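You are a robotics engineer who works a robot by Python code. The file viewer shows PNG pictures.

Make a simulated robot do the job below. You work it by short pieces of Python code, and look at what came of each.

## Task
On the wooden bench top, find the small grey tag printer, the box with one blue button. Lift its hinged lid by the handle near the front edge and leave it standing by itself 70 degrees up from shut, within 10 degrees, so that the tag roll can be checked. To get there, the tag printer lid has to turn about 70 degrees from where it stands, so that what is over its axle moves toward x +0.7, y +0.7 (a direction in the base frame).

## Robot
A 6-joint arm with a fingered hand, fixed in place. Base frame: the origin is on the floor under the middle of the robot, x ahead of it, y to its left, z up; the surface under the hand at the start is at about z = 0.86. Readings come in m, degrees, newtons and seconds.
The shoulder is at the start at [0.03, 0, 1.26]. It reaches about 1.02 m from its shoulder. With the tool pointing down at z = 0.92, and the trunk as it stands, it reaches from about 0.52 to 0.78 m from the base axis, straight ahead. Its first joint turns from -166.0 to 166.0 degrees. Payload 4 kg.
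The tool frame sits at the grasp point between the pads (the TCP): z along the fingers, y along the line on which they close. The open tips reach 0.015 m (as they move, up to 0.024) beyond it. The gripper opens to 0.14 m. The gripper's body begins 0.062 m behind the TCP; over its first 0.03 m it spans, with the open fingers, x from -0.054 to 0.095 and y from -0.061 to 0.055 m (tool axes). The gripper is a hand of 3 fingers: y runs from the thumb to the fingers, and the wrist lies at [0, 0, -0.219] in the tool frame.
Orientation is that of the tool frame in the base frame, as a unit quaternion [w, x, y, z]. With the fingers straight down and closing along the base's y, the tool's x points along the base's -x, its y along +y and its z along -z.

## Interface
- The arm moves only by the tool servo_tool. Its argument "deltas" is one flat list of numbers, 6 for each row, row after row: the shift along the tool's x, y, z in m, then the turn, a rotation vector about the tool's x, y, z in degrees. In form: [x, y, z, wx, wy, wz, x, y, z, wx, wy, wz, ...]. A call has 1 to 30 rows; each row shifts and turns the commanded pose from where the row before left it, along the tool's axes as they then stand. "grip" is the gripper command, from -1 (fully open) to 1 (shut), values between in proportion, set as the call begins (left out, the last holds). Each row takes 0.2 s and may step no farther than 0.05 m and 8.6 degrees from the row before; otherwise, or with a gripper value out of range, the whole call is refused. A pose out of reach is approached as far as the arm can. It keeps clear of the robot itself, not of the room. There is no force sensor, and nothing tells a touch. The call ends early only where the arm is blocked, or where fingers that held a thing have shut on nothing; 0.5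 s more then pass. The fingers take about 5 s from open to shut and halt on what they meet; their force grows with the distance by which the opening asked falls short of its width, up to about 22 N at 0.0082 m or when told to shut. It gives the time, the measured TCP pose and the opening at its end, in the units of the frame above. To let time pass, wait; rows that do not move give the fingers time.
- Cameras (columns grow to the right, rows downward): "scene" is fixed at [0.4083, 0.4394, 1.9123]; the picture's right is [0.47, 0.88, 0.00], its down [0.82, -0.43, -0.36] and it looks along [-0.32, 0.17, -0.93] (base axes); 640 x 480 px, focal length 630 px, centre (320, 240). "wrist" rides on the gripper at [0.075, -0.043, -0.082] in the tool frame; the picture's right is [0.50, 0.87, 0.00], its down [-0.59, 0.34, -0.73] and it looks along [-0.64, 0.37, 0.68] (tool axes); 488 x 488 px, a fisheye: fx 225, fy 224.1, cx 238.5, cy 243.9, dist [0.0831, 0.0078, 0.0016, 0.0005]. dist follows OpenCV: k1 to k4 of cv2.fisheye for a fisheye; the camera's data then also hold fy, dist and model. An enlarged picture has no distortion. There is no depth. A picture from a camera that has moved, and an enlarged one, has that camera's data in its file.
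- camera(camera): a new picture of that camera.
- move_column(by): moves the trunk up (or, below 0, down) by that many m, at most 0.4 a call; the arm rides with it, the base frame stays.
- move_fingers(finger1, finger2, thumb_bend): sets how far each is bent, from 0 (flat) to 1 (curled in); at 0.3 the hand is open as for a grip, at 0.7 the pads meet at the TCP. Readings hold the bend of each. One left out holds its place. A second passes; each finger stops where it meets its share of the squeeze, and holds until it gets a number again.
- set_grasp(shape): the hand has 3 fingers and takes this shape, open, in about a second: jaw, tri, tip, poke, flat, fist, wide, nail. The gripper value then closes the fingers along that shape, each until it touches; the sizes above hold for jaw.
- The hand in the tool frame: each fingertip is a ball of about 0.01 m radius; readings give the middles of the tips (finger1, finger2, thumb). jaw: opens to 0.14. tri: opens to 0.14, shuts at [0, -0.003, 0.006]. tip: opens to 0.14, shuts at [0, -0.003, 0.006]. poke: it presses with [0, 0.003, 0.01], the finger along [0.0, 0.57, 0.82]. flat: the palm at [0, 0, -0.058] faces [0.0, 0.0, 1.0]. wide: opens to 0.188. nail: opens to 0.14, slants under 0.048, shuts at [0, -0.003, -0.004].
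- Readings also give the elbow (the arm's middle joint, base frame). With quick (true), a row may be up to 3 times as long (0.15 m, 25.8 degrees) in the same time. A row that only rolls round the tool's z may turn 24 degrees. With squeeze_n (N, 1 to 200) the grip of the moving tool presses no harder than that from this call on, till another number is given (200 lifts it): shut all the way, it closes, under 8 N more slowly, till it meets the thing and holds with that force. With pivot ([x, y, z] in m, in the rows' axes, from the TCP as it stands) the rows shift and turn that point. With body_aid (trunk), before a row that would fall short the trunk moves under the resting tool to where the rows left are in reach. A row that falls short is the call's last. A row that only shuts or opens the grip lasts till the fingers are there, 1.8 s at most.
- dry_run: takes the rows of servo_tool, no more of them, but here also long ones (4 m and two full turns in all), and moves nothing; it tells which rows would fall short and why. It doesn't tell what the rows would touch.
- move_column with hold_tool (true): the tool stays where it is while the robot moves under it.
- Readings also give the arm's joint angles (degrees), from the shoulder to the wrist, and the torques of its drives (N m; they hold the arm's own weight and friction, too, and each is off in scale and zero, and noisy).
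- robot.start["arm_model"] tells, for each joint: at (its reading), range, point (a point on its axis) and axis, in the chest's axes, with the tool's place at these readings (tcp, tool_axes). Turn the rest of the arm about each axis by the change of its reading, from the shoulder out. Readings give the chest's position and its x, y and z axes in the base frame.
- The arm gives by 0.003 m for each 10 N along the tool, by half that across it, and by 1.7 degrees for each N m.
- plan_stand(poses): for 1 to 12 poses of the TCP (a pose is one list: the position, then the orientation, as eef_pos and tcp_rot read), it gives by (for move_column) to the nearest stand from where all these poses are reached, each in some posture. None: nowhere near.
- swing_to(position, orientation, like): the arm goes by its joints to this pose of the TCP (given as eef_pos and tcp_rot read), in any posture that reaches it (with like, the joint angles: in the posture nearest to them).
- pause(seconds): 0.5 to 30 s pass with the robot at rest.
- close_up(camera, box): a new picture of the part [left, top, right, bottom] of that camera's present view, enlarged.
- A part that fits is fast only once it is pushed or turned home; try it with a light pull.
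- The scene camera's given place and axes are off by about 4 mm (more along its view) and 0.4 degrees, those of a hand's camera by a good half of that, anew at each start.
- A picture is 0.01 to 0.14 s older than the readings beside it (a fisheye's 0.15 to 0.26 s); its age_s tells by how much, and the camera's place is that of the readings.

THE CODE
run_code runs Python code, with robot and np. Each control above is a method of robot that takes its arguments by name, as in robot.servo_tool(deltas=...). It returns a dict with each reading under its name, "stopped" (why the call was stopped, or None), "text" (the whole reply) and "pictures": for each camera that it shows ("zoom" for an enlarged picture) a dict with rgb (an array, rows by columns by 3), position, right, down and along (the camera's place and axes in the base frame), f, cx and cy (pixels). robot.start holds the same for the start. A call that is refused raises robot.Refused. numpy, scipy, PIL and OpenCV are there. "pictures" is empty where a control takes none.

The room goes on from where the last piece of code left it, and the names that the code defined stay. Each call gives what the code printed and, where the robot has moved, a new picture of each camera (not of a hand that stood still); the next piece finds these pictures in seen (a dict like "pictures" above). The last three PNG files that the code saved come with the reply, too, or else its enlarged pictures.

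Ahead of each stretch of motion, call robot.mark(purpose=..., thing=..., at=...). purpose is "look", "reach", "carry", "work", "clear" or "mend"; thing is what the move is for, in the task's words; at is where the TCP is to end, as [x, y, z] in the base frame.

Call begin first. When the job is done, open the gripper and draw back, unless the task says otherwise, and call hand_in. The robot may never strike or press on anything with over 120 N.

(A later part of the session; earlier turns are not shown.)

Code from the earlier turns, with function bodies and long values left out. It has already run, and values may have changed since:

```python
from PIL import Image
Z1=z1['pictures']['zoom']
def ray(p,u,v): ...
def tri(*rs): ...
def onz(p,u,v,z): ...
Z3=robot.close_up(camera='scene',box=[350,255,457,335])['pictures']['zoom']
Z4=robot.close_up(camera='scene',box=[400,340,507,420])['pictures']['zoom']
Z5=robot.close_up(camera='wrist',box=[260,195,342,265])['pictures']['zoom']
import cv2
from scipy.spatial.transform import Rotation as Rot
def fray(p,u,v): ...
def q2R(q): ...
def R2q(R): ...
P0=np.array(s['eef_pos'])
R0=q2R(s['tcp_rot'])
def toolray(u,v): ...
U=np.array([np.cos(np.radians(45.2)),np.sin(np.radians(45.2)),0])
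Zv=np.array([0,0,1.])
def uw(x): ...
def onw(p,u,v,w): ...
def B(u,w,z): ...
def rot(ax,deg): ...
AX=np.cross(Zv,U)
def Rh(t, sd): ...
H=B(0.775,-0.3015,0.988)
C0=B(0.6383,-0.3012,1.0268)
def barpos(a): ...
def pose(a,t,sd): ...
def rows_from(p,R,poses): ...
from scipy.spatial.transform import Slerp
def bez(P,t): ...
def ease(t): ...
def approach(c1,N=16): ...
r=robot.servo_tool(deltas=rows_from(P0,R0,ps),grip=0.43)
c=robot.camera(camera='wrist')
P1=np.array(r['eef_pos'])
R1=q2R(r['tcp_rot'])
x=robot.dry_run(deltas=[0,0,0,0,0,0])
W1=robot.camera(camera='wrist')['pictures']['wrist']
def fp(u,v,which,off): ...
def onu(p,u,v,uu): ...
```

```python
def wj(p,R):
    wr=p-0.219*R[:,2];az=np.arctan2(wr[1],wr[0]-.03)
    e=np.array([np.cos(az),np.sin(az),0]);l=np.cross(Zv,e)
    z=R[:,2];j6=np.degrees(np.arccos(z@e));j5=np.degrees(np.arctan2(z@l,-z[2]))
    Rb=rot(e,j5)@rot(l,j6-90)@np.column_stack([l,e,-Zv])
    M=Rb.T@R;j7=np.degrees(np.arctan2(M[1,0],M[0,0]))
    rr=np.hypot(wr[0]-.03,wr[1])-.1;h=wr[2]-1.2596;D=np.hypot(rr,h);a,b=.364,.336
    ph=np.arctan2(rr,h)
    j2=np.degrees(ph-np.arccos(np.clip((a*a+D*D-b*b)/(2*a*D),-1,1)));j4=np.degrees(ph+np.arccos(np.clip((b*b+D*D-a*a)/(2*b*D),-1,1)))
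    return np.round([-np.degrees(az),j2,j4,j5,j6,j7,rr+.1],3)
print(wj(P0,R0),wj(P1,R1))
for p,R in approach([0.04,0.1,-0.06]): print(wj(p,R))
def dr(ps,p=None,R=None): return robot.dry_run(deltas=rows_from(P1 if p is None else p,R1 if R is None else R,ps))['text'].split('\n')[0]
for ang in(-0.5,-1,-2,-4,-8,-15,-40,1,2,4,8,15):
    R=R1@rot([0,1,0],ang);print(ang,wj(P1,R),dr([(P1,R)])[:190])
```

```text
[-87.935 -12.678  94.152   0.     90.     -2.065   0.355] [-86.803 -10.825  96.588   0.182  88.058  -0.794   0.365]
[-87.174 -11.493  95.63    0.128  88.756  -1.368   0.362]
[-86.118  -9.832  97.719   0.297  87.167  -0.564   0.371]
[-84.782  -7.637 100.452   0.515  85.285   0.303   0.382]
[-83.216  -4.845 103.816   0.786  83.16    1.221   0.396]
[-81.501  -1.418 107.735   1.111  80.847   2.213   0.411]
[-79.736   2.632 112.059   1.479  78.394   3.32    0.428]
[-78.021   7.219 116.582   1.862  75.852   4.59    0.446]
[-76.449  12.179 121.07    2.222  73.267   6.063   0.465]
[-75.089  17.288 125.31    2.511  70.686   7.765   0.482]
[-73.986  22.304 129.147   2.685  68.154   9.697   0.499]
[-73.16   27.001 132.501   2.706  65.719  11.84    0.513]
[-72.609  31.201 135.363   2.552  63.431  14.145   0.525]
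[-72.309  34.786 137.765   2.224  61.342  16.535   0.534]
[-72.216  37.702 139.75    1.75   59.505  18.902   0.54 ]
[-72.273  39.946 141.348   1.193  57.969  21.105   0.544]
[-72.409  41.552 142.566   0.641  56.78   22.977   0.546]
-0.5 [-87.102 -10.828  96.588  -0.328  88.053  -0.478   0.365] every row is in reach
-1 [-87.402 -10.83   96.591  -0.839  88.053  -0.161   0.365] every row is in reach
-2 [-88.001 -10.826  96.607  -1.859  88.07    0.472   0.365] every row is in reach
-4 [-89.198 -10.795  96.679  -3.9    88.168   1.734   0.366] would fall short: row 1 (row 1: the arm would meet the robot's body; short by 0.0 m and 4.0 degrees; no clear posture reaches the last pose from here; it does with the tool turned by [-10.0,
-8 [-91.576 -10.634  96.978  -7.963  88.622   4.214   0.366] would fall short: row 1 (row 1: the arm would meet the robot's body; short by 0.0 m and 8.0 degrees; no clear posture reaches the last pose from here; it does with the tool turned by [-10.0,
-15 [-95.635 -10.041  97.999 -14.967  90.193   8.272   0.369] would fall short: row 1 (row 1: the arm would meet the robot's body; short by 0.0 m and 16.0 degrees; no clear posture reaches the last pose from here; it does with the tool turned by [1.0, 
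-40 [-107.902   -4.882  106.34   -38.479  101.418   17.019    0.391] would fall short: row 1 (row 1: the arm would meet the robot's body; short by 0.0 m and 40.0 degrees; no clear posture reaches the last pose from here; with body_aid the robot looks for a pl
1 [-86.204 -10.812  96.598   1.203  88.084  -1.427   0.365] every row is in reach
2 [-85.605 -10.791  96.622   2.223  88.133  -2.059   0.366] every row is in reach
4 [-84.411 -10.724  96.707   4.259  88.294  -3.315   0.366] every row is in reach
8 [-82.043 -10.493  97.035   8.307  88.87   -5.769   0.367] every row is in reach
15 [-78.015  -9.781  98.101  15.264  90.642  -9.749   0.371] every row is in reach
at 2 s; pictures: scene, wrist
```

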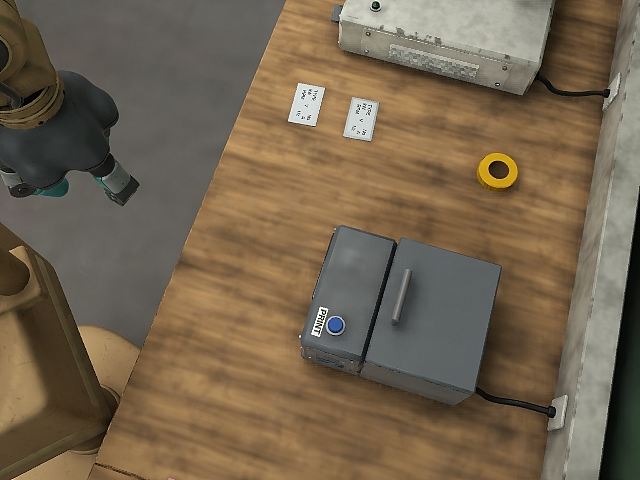

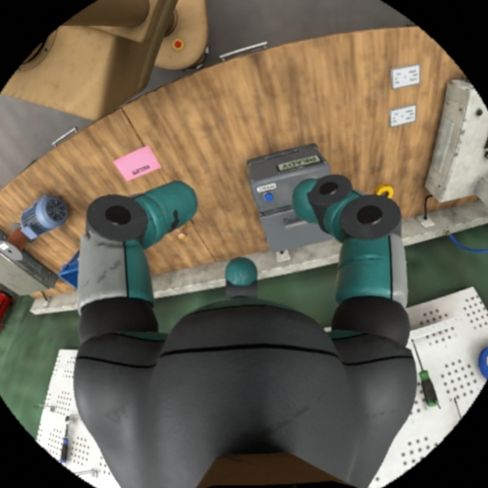

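```python
SD=20;T0=40
off=np.array([0,-0.0053,0.0045])
pg,Rg=pose(0,T0,SD);ppre=pg-0.05*Rg[:,2]
def approach(c1,N):
    sl=Slerp([0,1],Rot.from_matrix([R1,Rg]))
    return [(bez([P1,P1+np.array(c1),ppre-0.09*Rg[:,2],ppre],ease(t)),sl(ease(t)).as_matrix()) for t in np.arange(1,N+1)/N]
for c1 in([0.05,0.07,-0.06],[0.07,0.06,-0.05],[0.09,0.05,-0.04]):
    for N in(14,15,30):
        ps=approach(c1,N);d=np.array(rows_from(P1,R1,ps)).reshape(-1,6)
        print(c1,N,round(np.linalg.norm(d[:,:3],axis=1).max(),3),dr(ps)[:150])
    print('fine',dr(approach(c1,90)[:30])[:150])
for p,R in approach([0.07,0.06,-0.05],15): print(p,wj(p,R))
arc=[pose(a,T0+(-3-T0)*a/67,SD) for a in np.linspace(0,67,12)]
print(dr(approach([0.07,0.06,-0.05],15)+arc))
for p,R in arc: print(p,wj(p,R))
```

```text
[0.05, 0.07, -0.06] 14 0.044 every row is in reach
[0.05, 0.07, -0.06] 15 0.042 every row is in reach
[0.05, 0.07, -0.06] 30 0.021 every row is in reach
fine every row is in reach
[0.07, 0.06, -0.05] 14 0.045 every row is in reach
[0.07, 0.06, -0.05] 15 0.042 every row is in reach
[0.07, 0.06, -0.05] 30 0.021 every row is in reach
fine every row is in reach
[0.09, 0.05, -0.04] 14 0.045 every row is in reach
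[0.09, 0.05, -0.04] 15 0.042 every row is in reach
[0.09, 0.05, -0.04] 30 0.021 every row is in reach
fine every row is in reach
[0.0585 0.3798 1.3532] [-85.482 -10.419  97.847   0.386  86.373  -0.805   0.367]
[0.0697 0.3905 1.3431] [-83.807  -9.588  99.859   0.704  84.206  -0.797   0.37 ]
[0.0832 0.4046 1.329 ] [-81.892  -8.133 102.772   1.155  81.637  -0.726   0.376]
[0.0987 0.422  1.3107] [-79.874  -5.86  106.655   1.739  78.747  -0.52    0.385]
[0.1157 0.4423 1.2884] [-77.896  -2.624 111.46    2.431  75.612  -0.102   0.396]
[0.1333 0.4651 1.2626] [-76.084   1.624 116.993   3.177  72.301   0.6     0.41 ]
[0.151  0.4894 1.2346] [-74.532   6.786 122.926   3.904  68.881   1.634   0.425]
[0.1679 0.5142 1.2056] [-73.294  12.599 128.848   4.53   65.416   3.019   0.441]
[0.1834 0.5386 1.1769] [-72.385  18.683 134.361   4.979  61.972   4.744   0.457]
[0.1969 0.5613 1.15  ] [-71.79   24.627 139.174   5.19   58.621   6.772   0.471]
[0.208  0.5817 1.1261] [-71.473  30.077 143.153   5.126  55.442   9.043   0.484]
[0.2165 0.5992 1.1058] [-71.385  34.787 146.302   4.786  52.518  11.465   0.494]
[0.2226 0.6133 1.0897] [-71.465  38.626 148.711   4.211  49.934  13.915   0.502]
[0.2266 0.624  1.0777] [-71.646  41.564 150.493   3.489  47.773  16.229   0.507]
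[0.2289 0.6315 1.0694] [-71.859  43.636 151.742   2.756  46.111  18.204   0.51 ]
every row is in reach
[0.2381 0.665  1.0334] [-72.041  51.455 151.516   2.581  46.102  18.457   0.545]
[0.2418 0.6688 1.0476] [-71.283  49.522 147.055   4.803  49.643  17.741   0.56 ]
[0.2466 0.6736 1.0612] [-70.477  48.269 142.493   6.852  53.23   17.174   0.576]
[0.2524 0.6795 1.0739] [-69.64   47.732 137.885   8.739  56.857  16.749   0.595]
[0.2592 0.6863 1.0858] [-68.787  47.929 133.258  10.479  60.52   16.463   0.615]
[0.2667 0.6939 1.0965] [-67.932  48.868 128.61   12.088  64.212  16.311   0.637]
[0.2751 0.7023 1.1061] [-67.088  50.562 123.904  13.581  67.925  16.29    0.66 ]
[0.2841 0.7114 1.1144] [-66.265  53.041 119.064  14.976  71.653  16.396   0.685]
[0.2937 0.721  1.1213] [-65.47   56.385 113.948  16.291  75.39   16.626   0.71 ]
[0.3038 0.7312 1.1267] [-64.709  60.791 108.286  17.544  79.128  16.977   0.737]
[0.3142 0.7417 1.1306] [-63.988  66.821 101.411  18.753  82.862  17.447   0.764]
[0.3249 0.7524 1.1329] [-63.307  77.709  89.767  19.936  86.586  18.036   0.792]
at 2 s; pictures: scene, wrist
```

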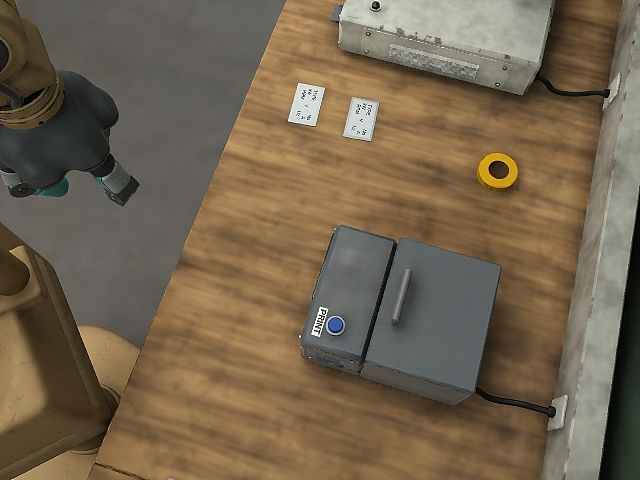

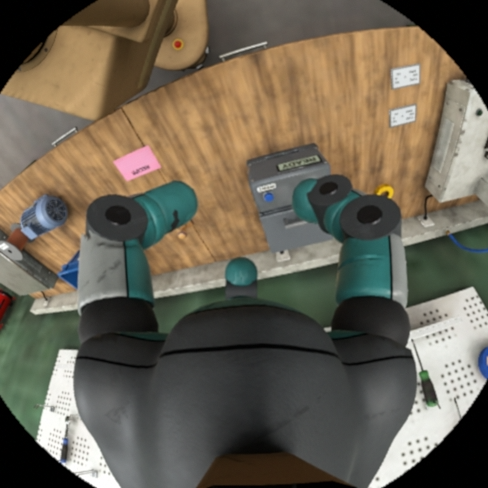

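```python
def go(ps,p,R,**kw):
    d=rows_from(p,R,ps);t=robot.dry_run(deltas=d)['text']
    assert t.startswith('every row'),t
    x=robot.servo_tool(deltas=d,**kw);print(x['text']);print('aim',ps[-1][0],np.array(R2q(ps[-1][1])));return x
robot.mark(purpose='reach',thing='tag printer lid handle',at=[float(x) for x in pg])
r=go(approach([0.075,0.06,-0.05],15),P1,R1,grip=0.49)
```

```text
t: 5.3
eef_pos: [0.2278, 0.6311, 1.0689]
tcp_rot: [-0.024, 0.298, 0.878, 0.373]
grip_width: 0.0354
shape: jaw
bend: [0.6, 0.6, 0.6]
fingertips: [[0.0242, 0.0136, 0.005], [-0.024, 0.0141, 0.0051], [0.0003, -0.0278, 0.0064]]
joint angles: [-72.1, 43.5, 0.0, 151.8, 2.8, 46.2, 18.4]
joint torques: [0.67, -25.24, 0.07, -5.42, 0.03, -0.91, 0.01]
elbow: [0.1064, 0.2356, 1.5221]
joints allow a turn about the tool's z of: [150.0, -190.0]
trunk travel left (down, up): [-0.259, 0.331]
chest position: [-0.0, 0.0003, 1.2594]
chest axes: [[1.0, 0.0, -0.0001], [0.0, 1.0, -0.0002], [0.0001, 0.0002, 1.0]]
aim [0.2289 0.6315 1.0694] [-0.0225  0.2977  0.8782  0.3736]
at 5 s; pictures: scene, wrist
```

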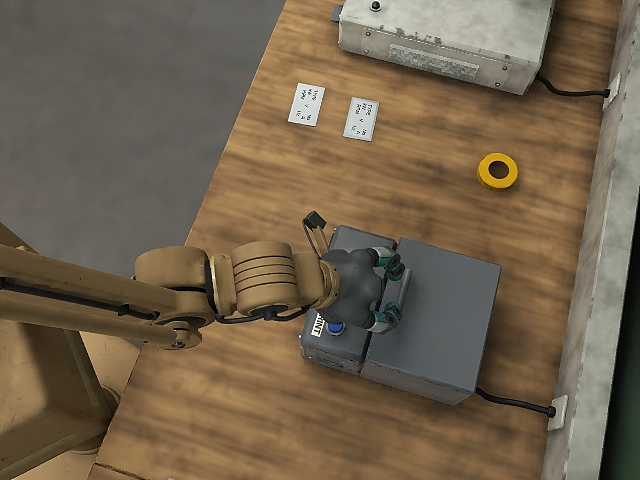

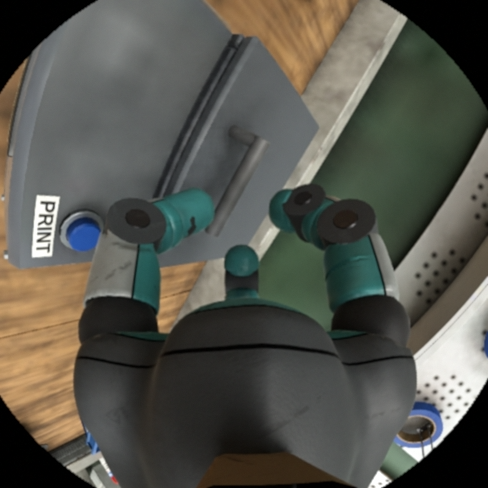

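```python
def proj(p,x):
    d=np.array(x)-p['position'];z=d@p['along']
    return np.array([p['cx']+p['f']*(d@p['right'])/z,p['cy']+p['f']*(d@p['down'])/z]),z
def lidpt(u,w,z,a): return H+rot(AX,a)@(B(u,w,z)-H)
def overlay(p,a,name,rr=None,sc=2):
    im=cv2.resize(np.ascontiguousarray(p['rgb']),None,fx=sc,fy=sc,interpolation=cv2.INTER_CUBIC)
    def P(x): return tuple(int(round(v)) for v in proj(p,x)[0]*sc)
    c=[lidpt(u,w,0.9945,a) for u,w in[(0.6157,-0.3995),(0.6157,-0.2035),(0.773,-0.2035),(0.773,-0.3995)]]
    for i in range(4): cv2.line(im,P(c[i]),P(c[(i+1)%4]),(255,255,0),1)
    cu=uw(C0)
    cv2.line(im,P(lidpt(cu[0],cu[1]-.0395,cu[2],a)),P(lidpt(cu[0],cu[1]+.0395,cu[2],a)),(255,0,0),1)
    for w in(-.0355,.0355): cv2.line(im,P(lidpt(cu[0],cu[1]+w,cu[2],a)),P(lidpt(cu[0],cu[1]+w,0.9945,a)),(255,0,0),1)
    if rr:
        for t in rr['fingertips']:
            x=np.array(rr['eef_pos'])+q2R(rr['tcp_rot'])@np.array(t);cv2.circle(im,P(x),int(sc*p['f']*.01/proj(p,x)[1]),(255,0,255),1)
    Image.fromarray(im).save(name)
A1=robot.close_up(camera='wrist',box=[150,105,330,285])['pictures']['zoom'];overlay(A1,0,'a1.png',r)
A2=robot.close_up(camera='scene',box=[320,235,460,340])['pictures']['zoom'];overlay(A2,0,'a2.png',r)
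```

```text
at 5 s; pictures: a1.png, a2.png
```

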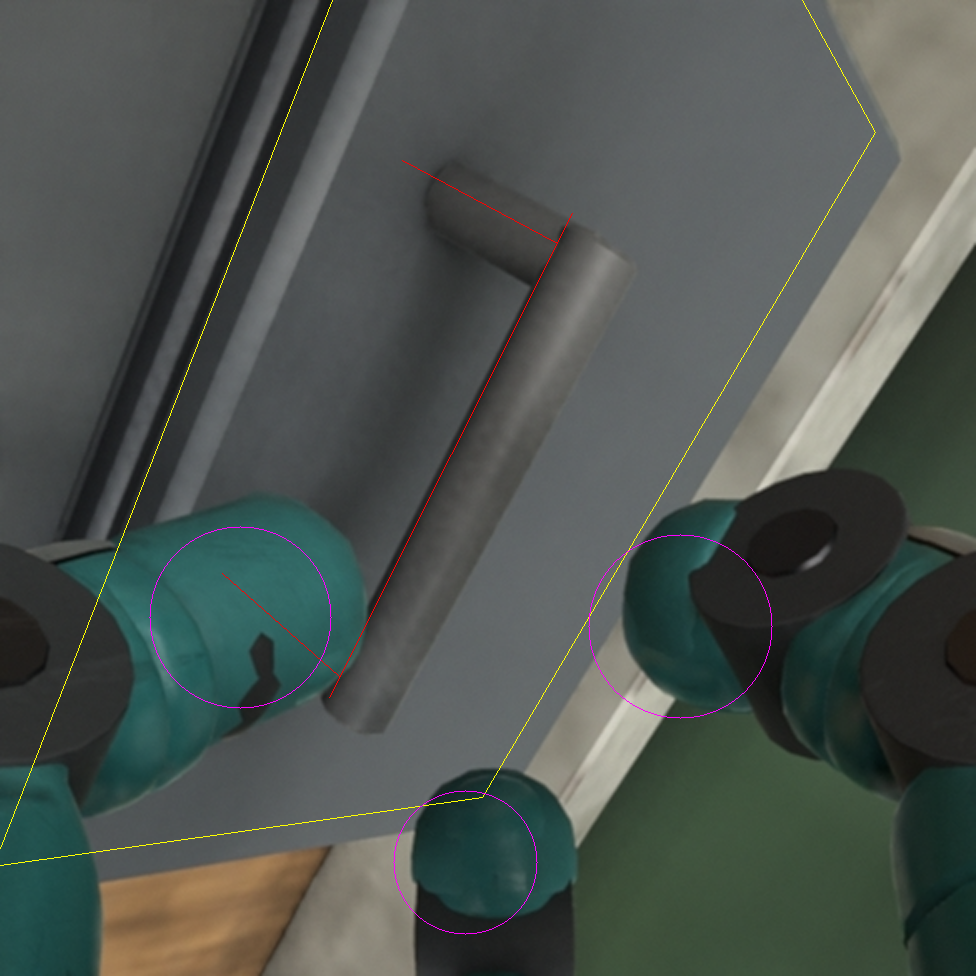

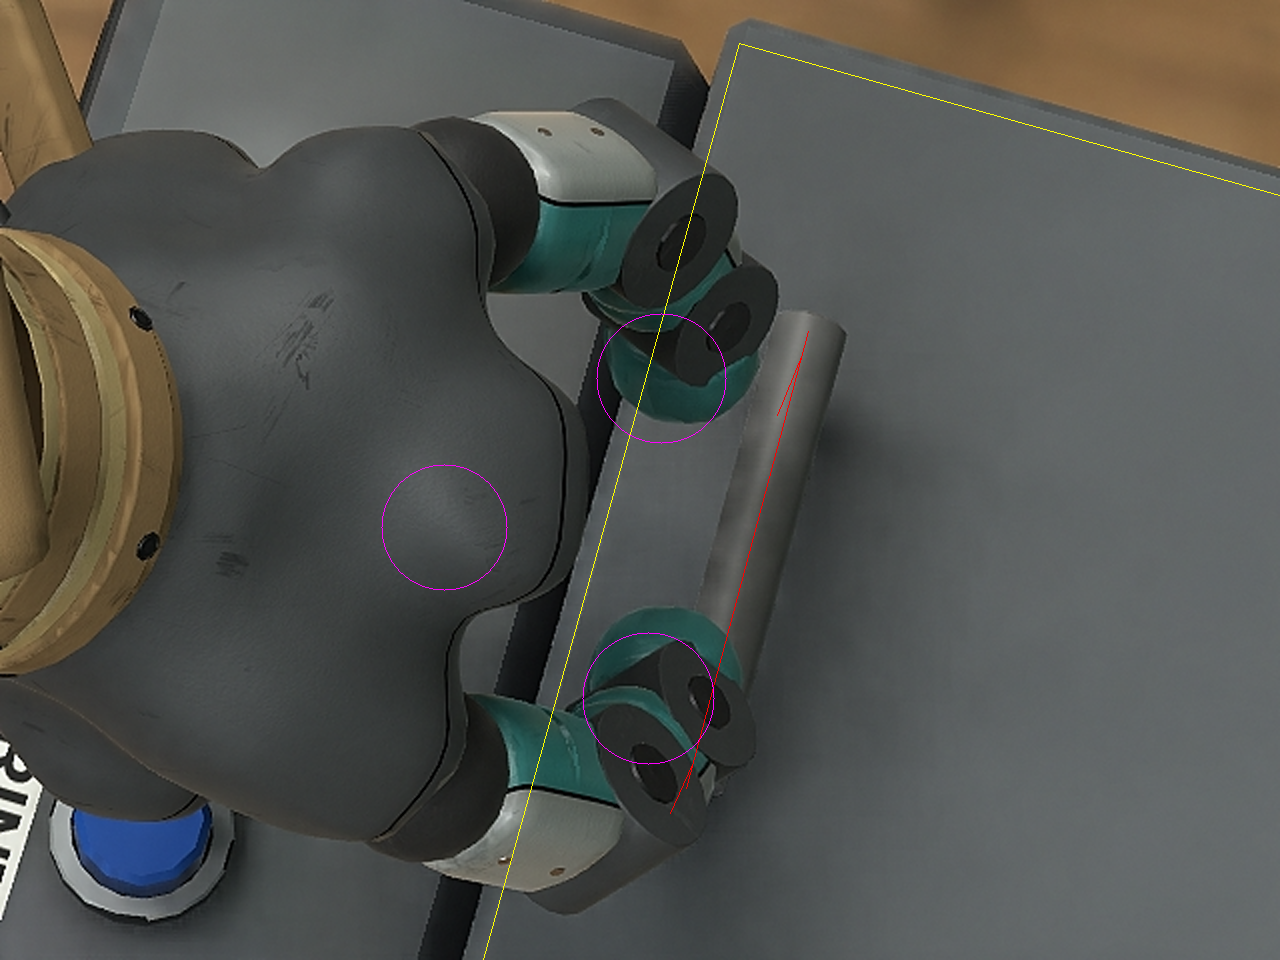

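```python
r_pre=r
def sv(p,n,sc=2): Image.fromarray(cv2.resize(np.ascontiguousarray(p['rgb']),None,fx=sc,fy=sc,interpolation=cv2.INTER_CUBIC)).save(n)
A3=robot.close_up(camera='wrist',box=[15,175,125,285])['pictures']['zoom'];sv(A3,'a3.png')
A4=robot.close_up(camera='wrist',box=[200,15,340,155])['pictures']['zoom'];sv(A4,'a4.png')
sv(Z1,'z1b.png')
```

```text
at 5 s; pictures: a3.png, a4.png, z1b.png
```

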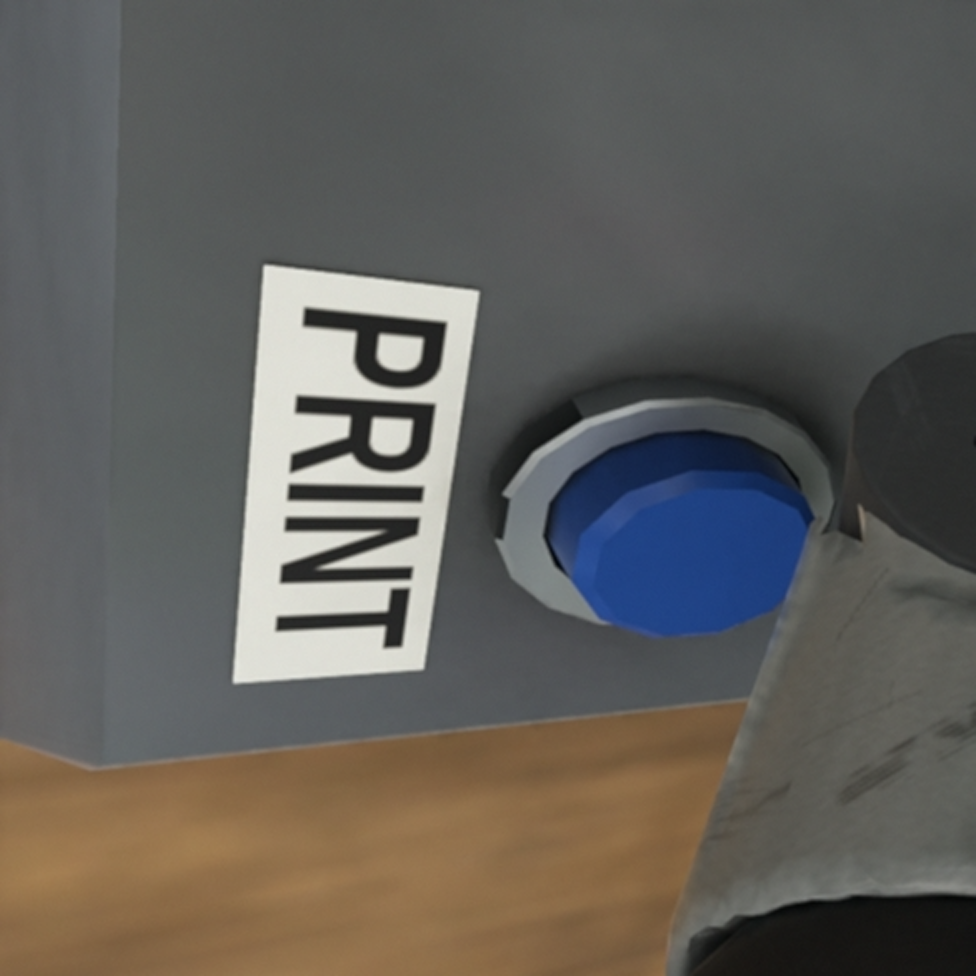

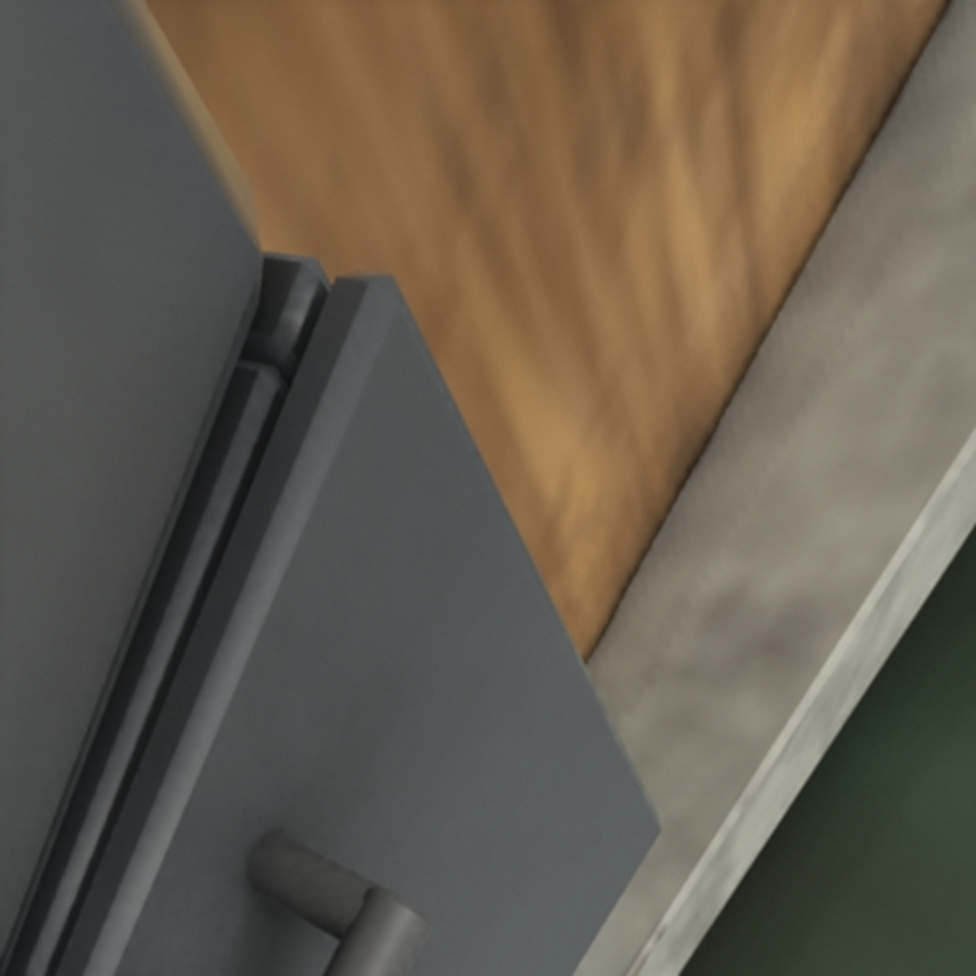

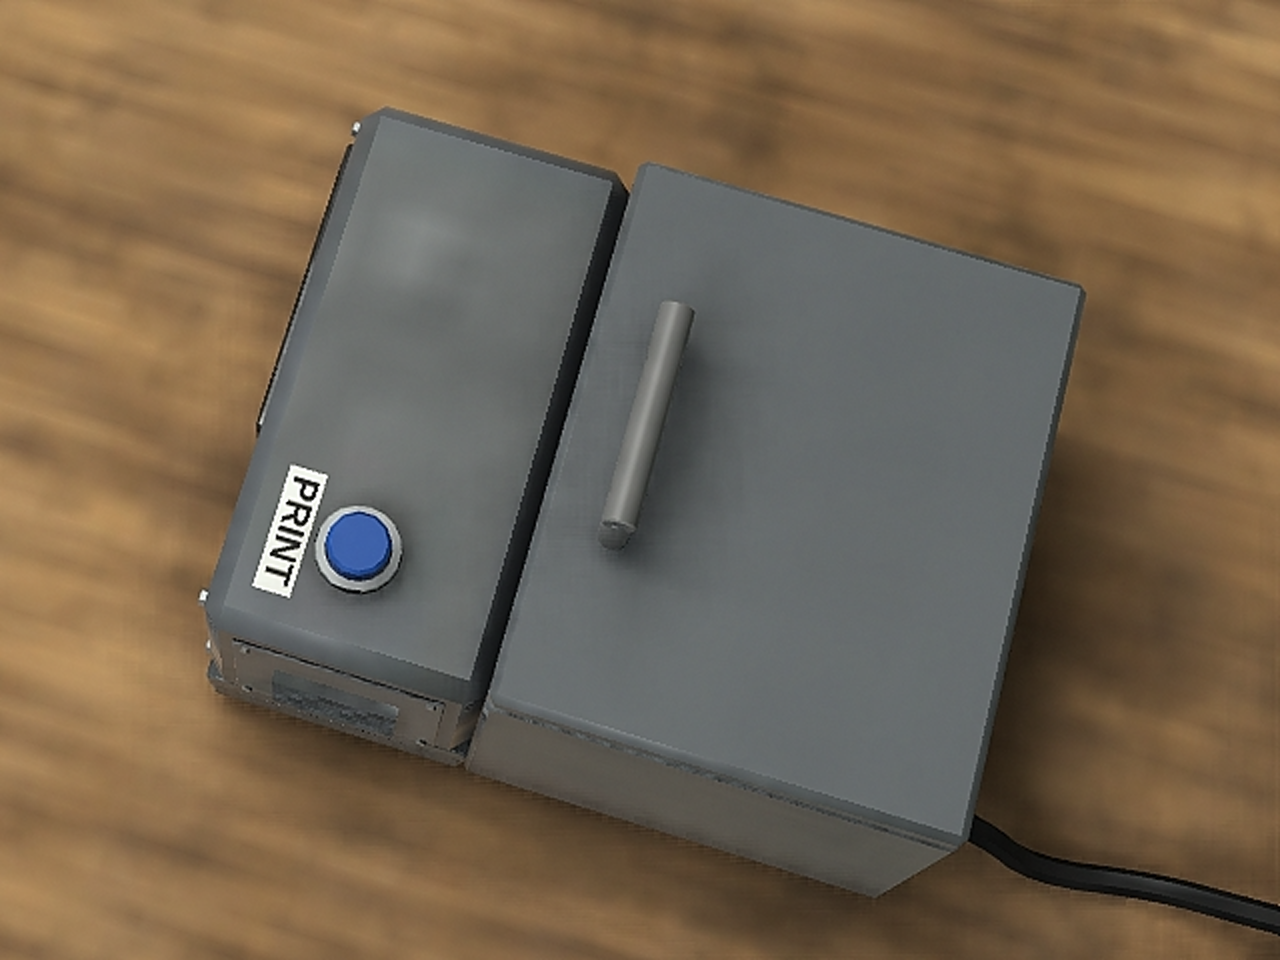

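```python
from scipy.optimize import least_squares
def corr(p,e):
    M=np.column_stack([p['right'],p['down'],p['along']]);q=dict(p)
    q['position']=p['position']+M@e[:3];M2=M@Rot.from_rotvec(e[3:6]).as_matrix()
    q['right'],q['down'],q['along']=M2.T;return q
h=lambda u,v:(u/2,v/2)
obs={
'p1':[('s',Z1,h(290,464)),('w',A3,h(264,264)),('w',Z5,(113,28))],
'p2':[('s',Z1,h(328,474)),('w',A3,h(480,291)),('w',Z5,(116,51))],
'p3':[('s',Z1,h(290,598)),('w',A3,h(424,669)),('w',Z5,(19,73))],
'p4':[('s',Z1,h(252,586)),('w',A3,h(233,683)),('w',Z5,(14,49))],
'btn':[('s',Z1,h(358,542)),('w',A3,h(700,560)),('w',Z5,(75,107))],
'hL':[('s',Z3,(352,93)),('w',A1,h(602,245)),('w',Z5,(321,234))],
'hR':[('s',Z3,(269,394)),('w',A1,h(356,716)),('w',Z5,(155,264))],
'FL':[('s',Z1,h(647,172)),('w',A4,h(404,303))],
'BL':[('s',Z1,h(1079,291)),('w',A4,h(657,833)),('w',Z5,(417,347))],
'BR':[('s',Z4,(441,309)),('w',Z5,(68,404))],
'cFR':[('s',Z1,h(224,605)),('w',A3,h(104,765))],
}
tips=[np.array(r['eef_pos'])+q2R(r['tcp_rot'])@np.array(t) for t in r['fingertips']]
tobs=[(0,'w',A1,h(728,603)),(1,'w',A1,h(494,849)),(2,'w',A1,h(268,595)),(0,'s',A2,h(684,348)),(1,'s',A2,h(666,682))]
keys=list(obs)
x0=np.r_[np.zeros(12),np.concatenate([tri(*[ray(p,*px) for _,p,px in obs[k]])[0] for k in keys])]
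def res(x,ts=0.001):
    e={'s':x[:6],'w':x[6:12]};o=[x[:3]/[.004,.004,.006],x[3:6]/.007,x[6:9]/[.0024,.0024,.0035],x[9:12]/.0042]
    for i,k in enumerate(keys):
        X=x[12+3*i:15+3*i]
        for c,p,px in obs[k]:
            q,z=proj(corr(p,e[c]),X);o.append((q-px)*z/p['f']/(0.0004+0.0006*z))
    for i,c,p,px in tobs:
        q,z=proj(corr(p,e[c]),tips[i]);o.append((q-px)*z/p['f']/ts)
    return np.concatenate(o)
for ts in(1,0.001):
    sol=least_squares(res,x0,args=(ts,));x=sol.x
    print(ts,sol.cost,x[:6],x[6:12])
    for i,k in enumerate(keys): print(k,uw(x[12+3*i:15+3*i]))
    print(sol.fun[-10:]*ts)
ES,EW=x[:6],x[6:12]
```

```text
1 9.987581550224618 [-0.0002  0.0012  0.0025 -0.0002 -0.0001  0.0022] [-0.0021  0.0025 -0.0028 -0.0015  0.0002  0.0024]
p1 [ 0.5261 -0.2593  0.9914]
p2 [ 0.5392 -0.2591  0.9912]
p3 [ 0.539  -0.2146  0.9906]
p4 [ 0.5258 -0.2148  0.9906]
btn [ 0.556  -0.2366  1.0026]
hL [ 0.6376 -0.3374  1.033 ]
hR [ 0.6369 -0.2594  1.033 ]
FL [ 0.6159 -0.3957  1.0061]
BL [ 0.7707 -0.394   1.0041]
BR [ 0.7705 -0.2001  1.0022]
cFR [ 0.5182 -0.2059  0.99  ]
[-0.0039  0.0002 -0.002  -0.0011 -0.0005  0.0003 -0.0027  0.0032 -0.0019
  0.0011]
0.001 15.982479657349954 [-0.0018  0.0025  0.0063 -0.0016  0.0002 -0.0015] [-0.0045  0.0027 -0.0016  0.0006  0.0016  0.    ]
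p1 [ 0.5259 -0.2574  0.9893]
p2 [ 0.539  -0.2573  0.9891]
p3 [ 0.539  -0.2128  0.9885]
p4 [ 0.5258 -0.2129  0.9885]
btn [ 0.5559 -0.2349  1.0006]
hL [ 0.6368 -0.3359  1.0311]
hR [ 0.6365 -0.258   1.031 ]
FL [ 0.6148 -0.3938  1.0044]
BL [ 0.7694 -0.3928  1.0022]
BR [ 0.7697 -0.199   1.0006]
cFR [ 0.5182 -0.2041  0.9881]
[-0.0013  0.0001  0.0002 -0.0009  0.0015  0.0001 -0.0011  0.0012 -0.0006
 -0.0007]
at 5 s; pictures: none, as the robot has not moved
```

```python
C0=B(0.6367,-0.297,1.031);H=B(0.7725,-0.297,0.994)
LT=1.003
def overlay(p,a,name,rr=None,sc=2,cam='w'):
    p=corr(p,EW if cam=='w' else ES)
    im=cv2.resize(np.ascontiguousarray(p['rgb']),None,fx=sc,fy=sc,interpolation=cv2.INTER_CUBIC)
    def P(x): return tuple(int(round(v)) for v in proj(p,x)[0]*sc)
    c=[lidpt(u,w,LT,a) for u,w in[(0.615,-0.3935),(0.615,-0.1995),(0.7695,-0.1995),(0.7695,-0.3935)]]
    for i in range(4):
        if min(proj(p,c[i])[1],proj(p,c[(i+1)%4])[1])>0.01: cv2.line(im,P(c[i]),P(c[(i+1)%4]),(255,255,0),1)
    cu=uw(C0)
    cv2.line(im,P(lidpt(cu[0],cu[1]-.039,cu[2],a)),P(lidpt(cu[0],cu[1]+.039,cu[2],a)),(255,0,0),1)
    for w in(-.035,.035): cv2.line(im,P(lidpt(cu[0],cu[1]+w,cu[2],a)),P(lidpt(cu[0],cu[1]+w,LT,a)),(255,0,0),1)
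    if rr:
        for t in rr['fingertips']:
            x=np.array(rr['eef_pos'])+q2R(rr['tcp_rot'])@np.array(t);cv2.circle(im,P(x),int(sc*p['f']*.01/proj(p,x)[1]),(255,0,255),1)
    Image.fromarray(im).save(name)
off=np.array([0,-0.006,0.0045]);T0=38
pc,Rc=(ppre+np.array(r['eef_pos']))/2,Rg
pg,Rg2=pose(0,T0,SD)
sl=Slerp([0,1],Rot.from_matrix([Rc,Rg2]))
ps=[(bez([pc,pg-0.03*Rg2[:,2],pg],t),sl(min(1,t*1.3)).as_matrix()) for t in(0.25,0.5,0.72,0.89,1.0)]
robot.mark(purpose='reach',thing='tag printer lid handle',at=[float(x) for x in pg])
r=go(ps,pc,Rc)
A1=robot.close_up(camera='wrist',box=[140,105,340,305])['pictures']['zoom'];overlay(A1,0,'a1.png',r)
A2=robot.close_up(camera='scene',box=[330,240,470,345])['pictures']['zoom'];overlay(A2,0,'a2.png',r,cam='s')
```

```text
t: 6.9
eef_pos: [0.2413, 0.6619, 1.0368]
tcp_rot: [-0.03, 0.302, 0.883, 0.357]
grip_width: 0.0354
shape: jaw
bend: [0.6, 0.6, 0.6]
fingertips: [[0.0242, 0.0136, 0.005], [-0.024, 0.0141, 0.0051], [0.0003, -0.0278, 0.0064]]
joint angles: [-71.3, 50.5, 0.0, 150.2, 4.2, 48.0, 17.4]
joint torques: [-0.05, -27.52, 0.2, -5.32, 0.08, -1.0, 0.06]
elbow: [0.1213, 0.2669, 1.4929]
joints allow a turn about the tool's z of: [150.0, -190.0]
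trunk travel left (down, up): [-0.259, 0.331]
chest position: [-0.0, 0.0003, 1.2594]
chest axes: [[1.0, 0.0, -0.0001], [0.0, 1.0, -0.0002], [0.0001, 0.0002, 1.0]]
aim [0.2405 0.6615 1.038 ] [-0.0296  0.3026  0.8824  0.359 ]
at 7 s; pictures: scene, wrist, a1.png, a2.png
```

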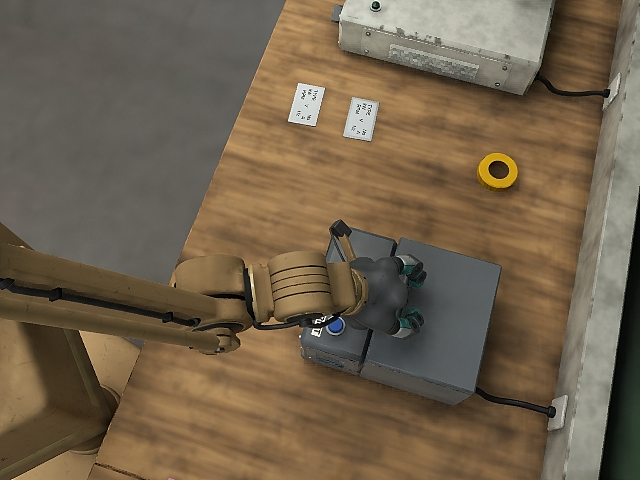

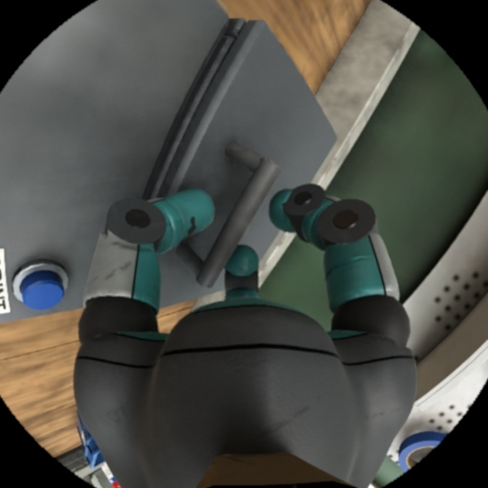

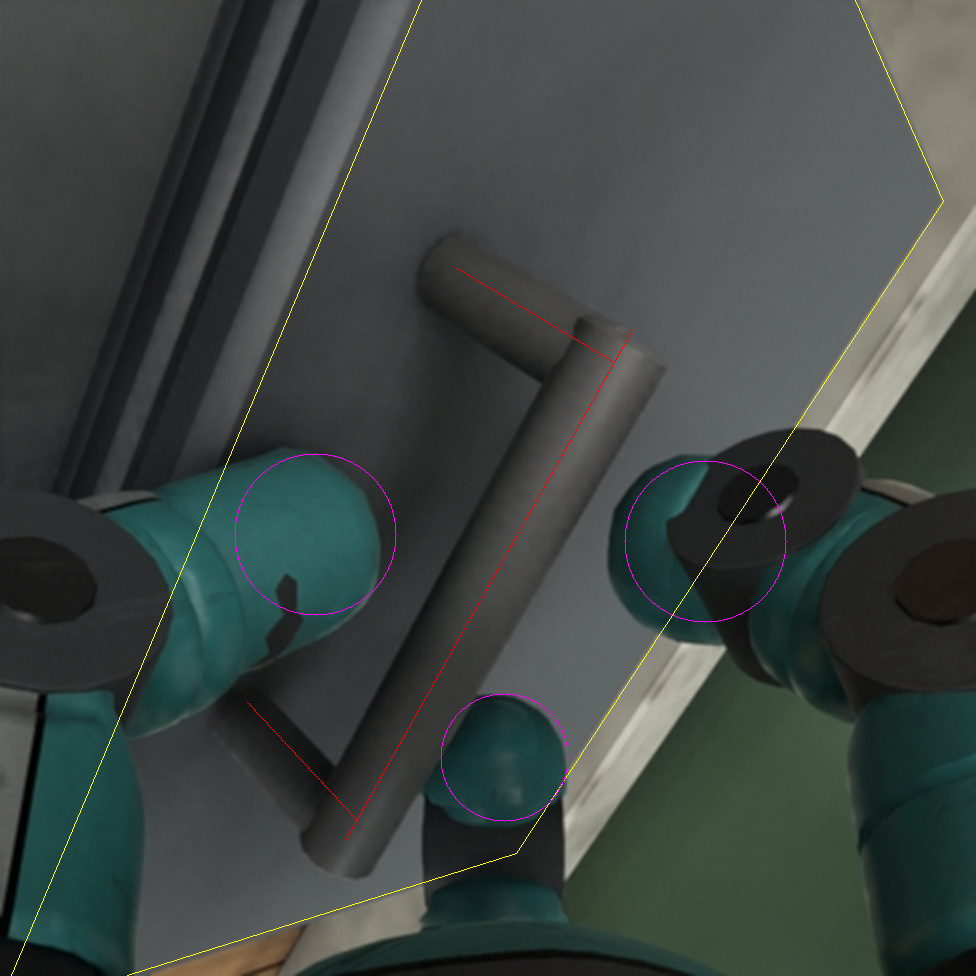

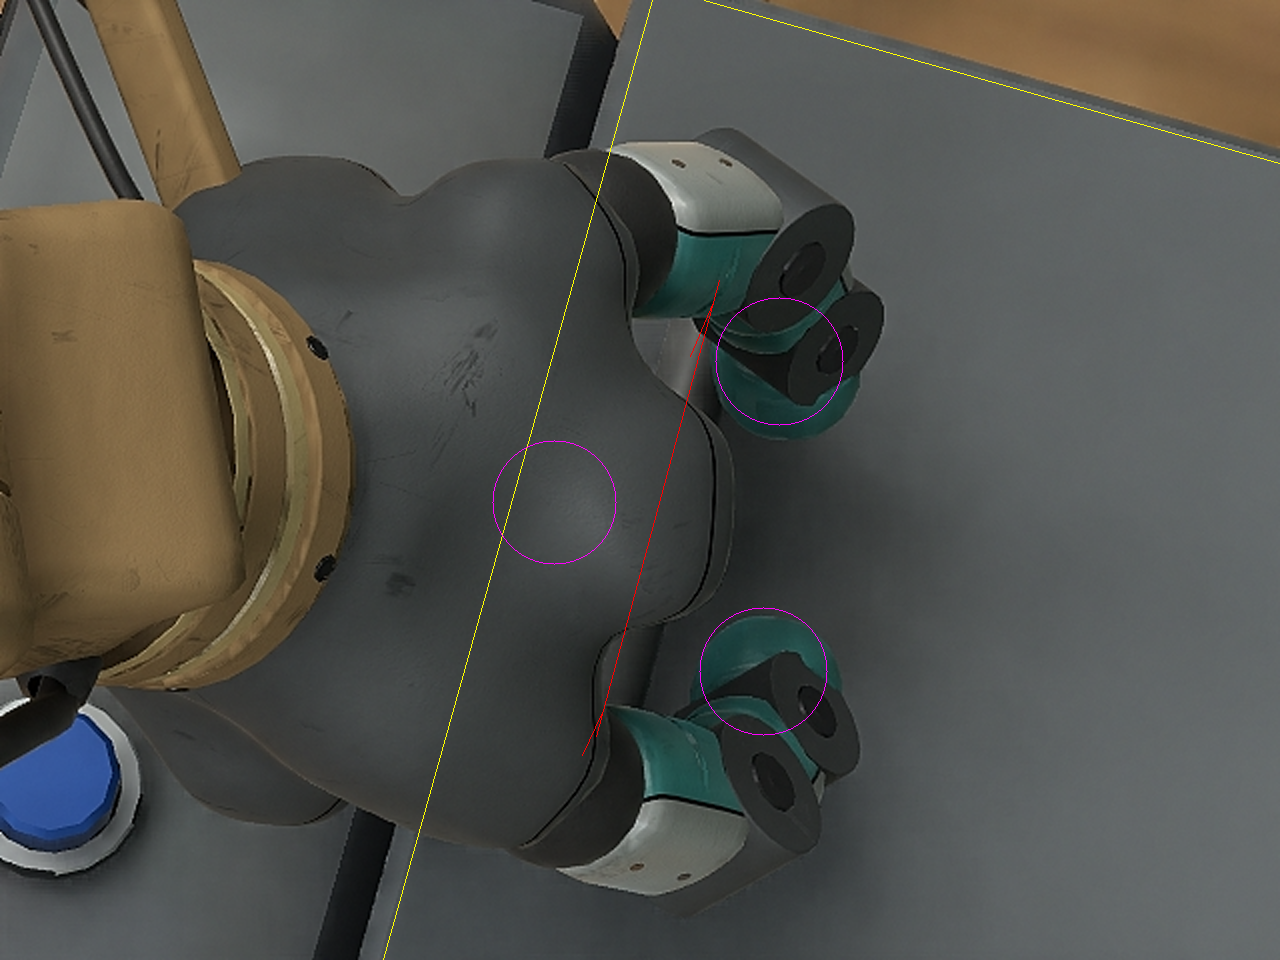

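```python
robot.mark(purpose='reach',thing='tag printer lid handle',at=[float(x) for x in pg])
r=robot.servo_tool(deltas=[0]*6,grip=1,squeeze_n=16);print(r['text'])
A1=robot.close_up(camera='wrist',box=[140,105,340,305])['pictures']['zoom'];overlay(A1,0,'a1.png',r)
print(q2R(r['tcp_rot']).T@(C0-np.array(r['eef_pos'])))
```

```text
t: 9.4
eef_pos: [0.2443, 0.6631, 1.0364]
tcp_rot: [-0.031, 0.302, 0.883, 0.357]
grip_width: 0.0074
shape: jaw
bend: [0.69, 0.72, 0.65]
fingertips: [[0.0098, 0.006, 0.0057], [-0.009, 0.0038, 0.0052], [0.0002, -0.0187, 0.005]]
joint angles: [-71.2, 50.6, 0.0, 150.1, 4.3, 48.0, 17.3]
joint torques: [-1.55, -28.87, 0.23, -4.23, 0.26, 0.11, 0.06]
elbow: [0.1215, 0.2641, 1.49]
joints allow a turn about the tool's z of: [150.0, -190.0]
trunk travel left (down, up): [-0.259, 0.331]
chest position: [-0.0002, 0.0022, 1.2608]
chest axes: [[1.0, -0.0001, -0.0005], [0.0001, 1.0, -0.0009], [0.0005, 0.0009, 1.0]]
[ 0.0027 -0.008   0.0017]
at 9 s; pictures: scene, wrist, a1.png
```

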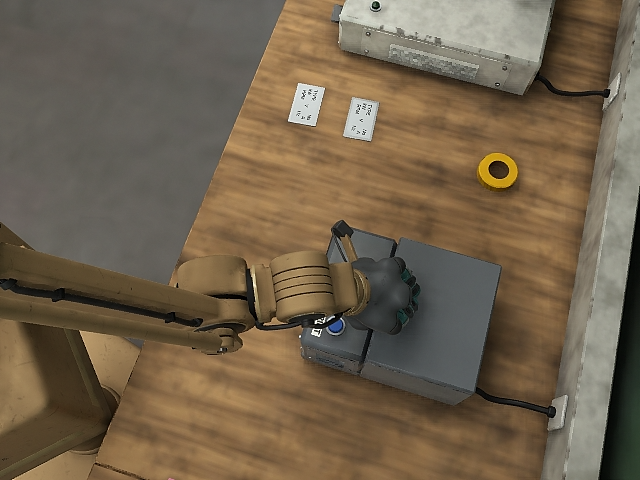

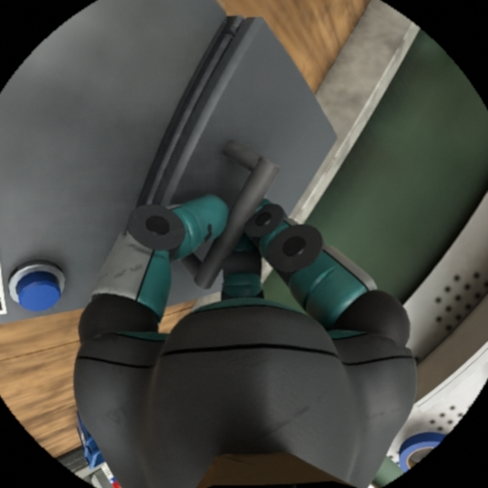

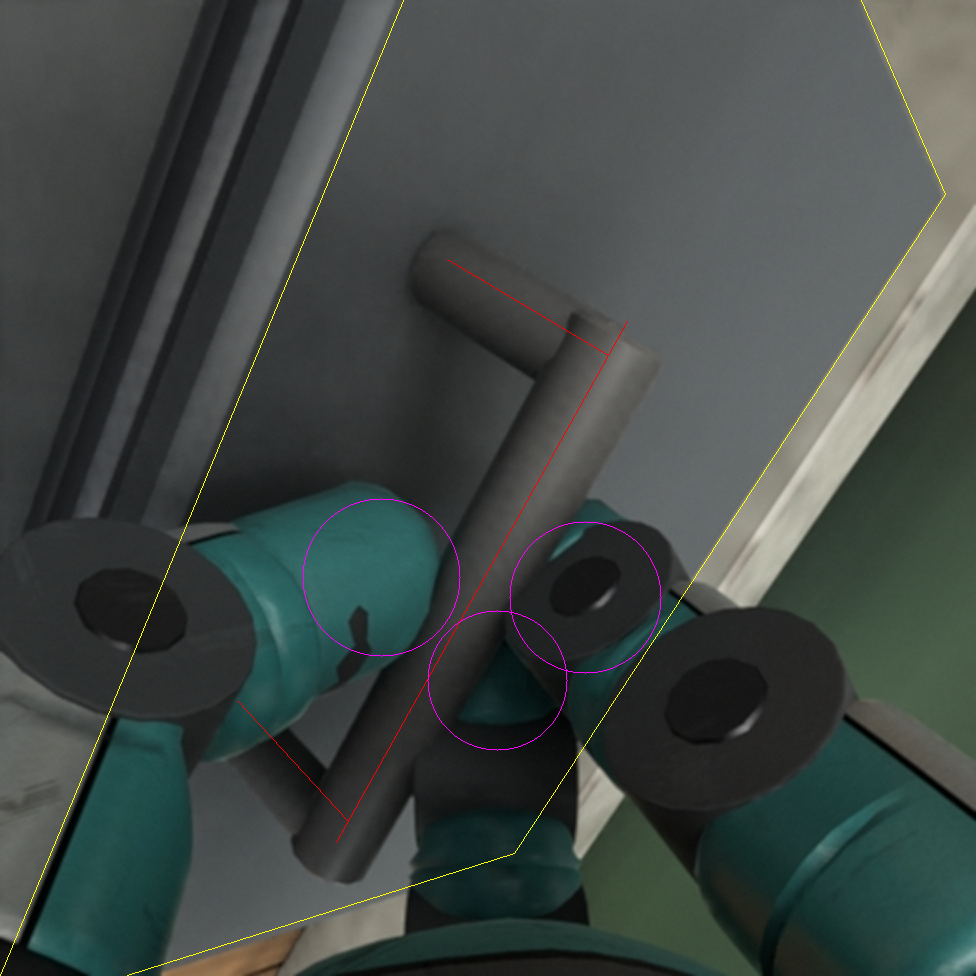

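```python
pm,Rm=np.array(r['eef_pos']),q2R(r['tcp_rot'])
pc=(pm+np.array([0.2413,0.6619,1.0368]))/2;Rc=Rm
offg=Rm.T@(C0-pm)
def gpose(a):
    R=rot(AX,a*31/40)@Rm
    return barpos(a)-R@offg,R
robot.mark(purpose='work',thing='tag printer lid',at=[float(x) for x in gpose(20)[0]])
ps=[gpose(a) for a in(1.5,4,7.5,11,14.5,17.5,20)]
r=go(ps,pc,Rc);pc,Rc=ps[-1]
A1=robot.close_up(camera='wrist',box=[140,105,340,305])['pictures']['zoom'];overlay(A1,20,'a1.png',r)
A2=robot.close_up(camera='scene',box=[280,200,520,420])['pictures']['zoom'];overlay(A2,20,'a2.png',r,cam='s')
```

```text
t: 11.3
eef_pos: [0.2584, 0.6781, 1.0783]
tcp_rot: [-0.087, 0.335, 0.907, 0.241]
grip_width: 0.0062
shape: jaw
bend: [0.7, 0.72, 0.65]
fingertips: [[0.0089, 0.0049, 0.0065], [-0.0066, 0.0038, 0.0044], [-0.0004, -0.0192, 0.0062]]
joint angles: [-68.3, 48.1, 0.0, 133.9, 11.6, 62.5, 16.0]
joint torques: [-3.2, -30.73, 0.19, -7.08, 0.54, -0.85, 0.12]
elbow: [0.1281, 0.2538, 1.5051]
joints allow a turn about the tool's z of: [150.0, -180.0]
trunk travel left (down, up): [-0.259, 0.331]
chest position: [-0.0001, 0.0019, 1.2608]
chest axes: [[1.0, 0.0, -0.0006], [0.0, 1.0, -0.0006], [0.0006, 0.0006, 1.0]]
aim [0.2599 0.6788 1.0788] [-0.0858  0.3362  0.9065  0.2406]
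at 11 s; pictures: scene, wrist, a1.png, a2.png
```

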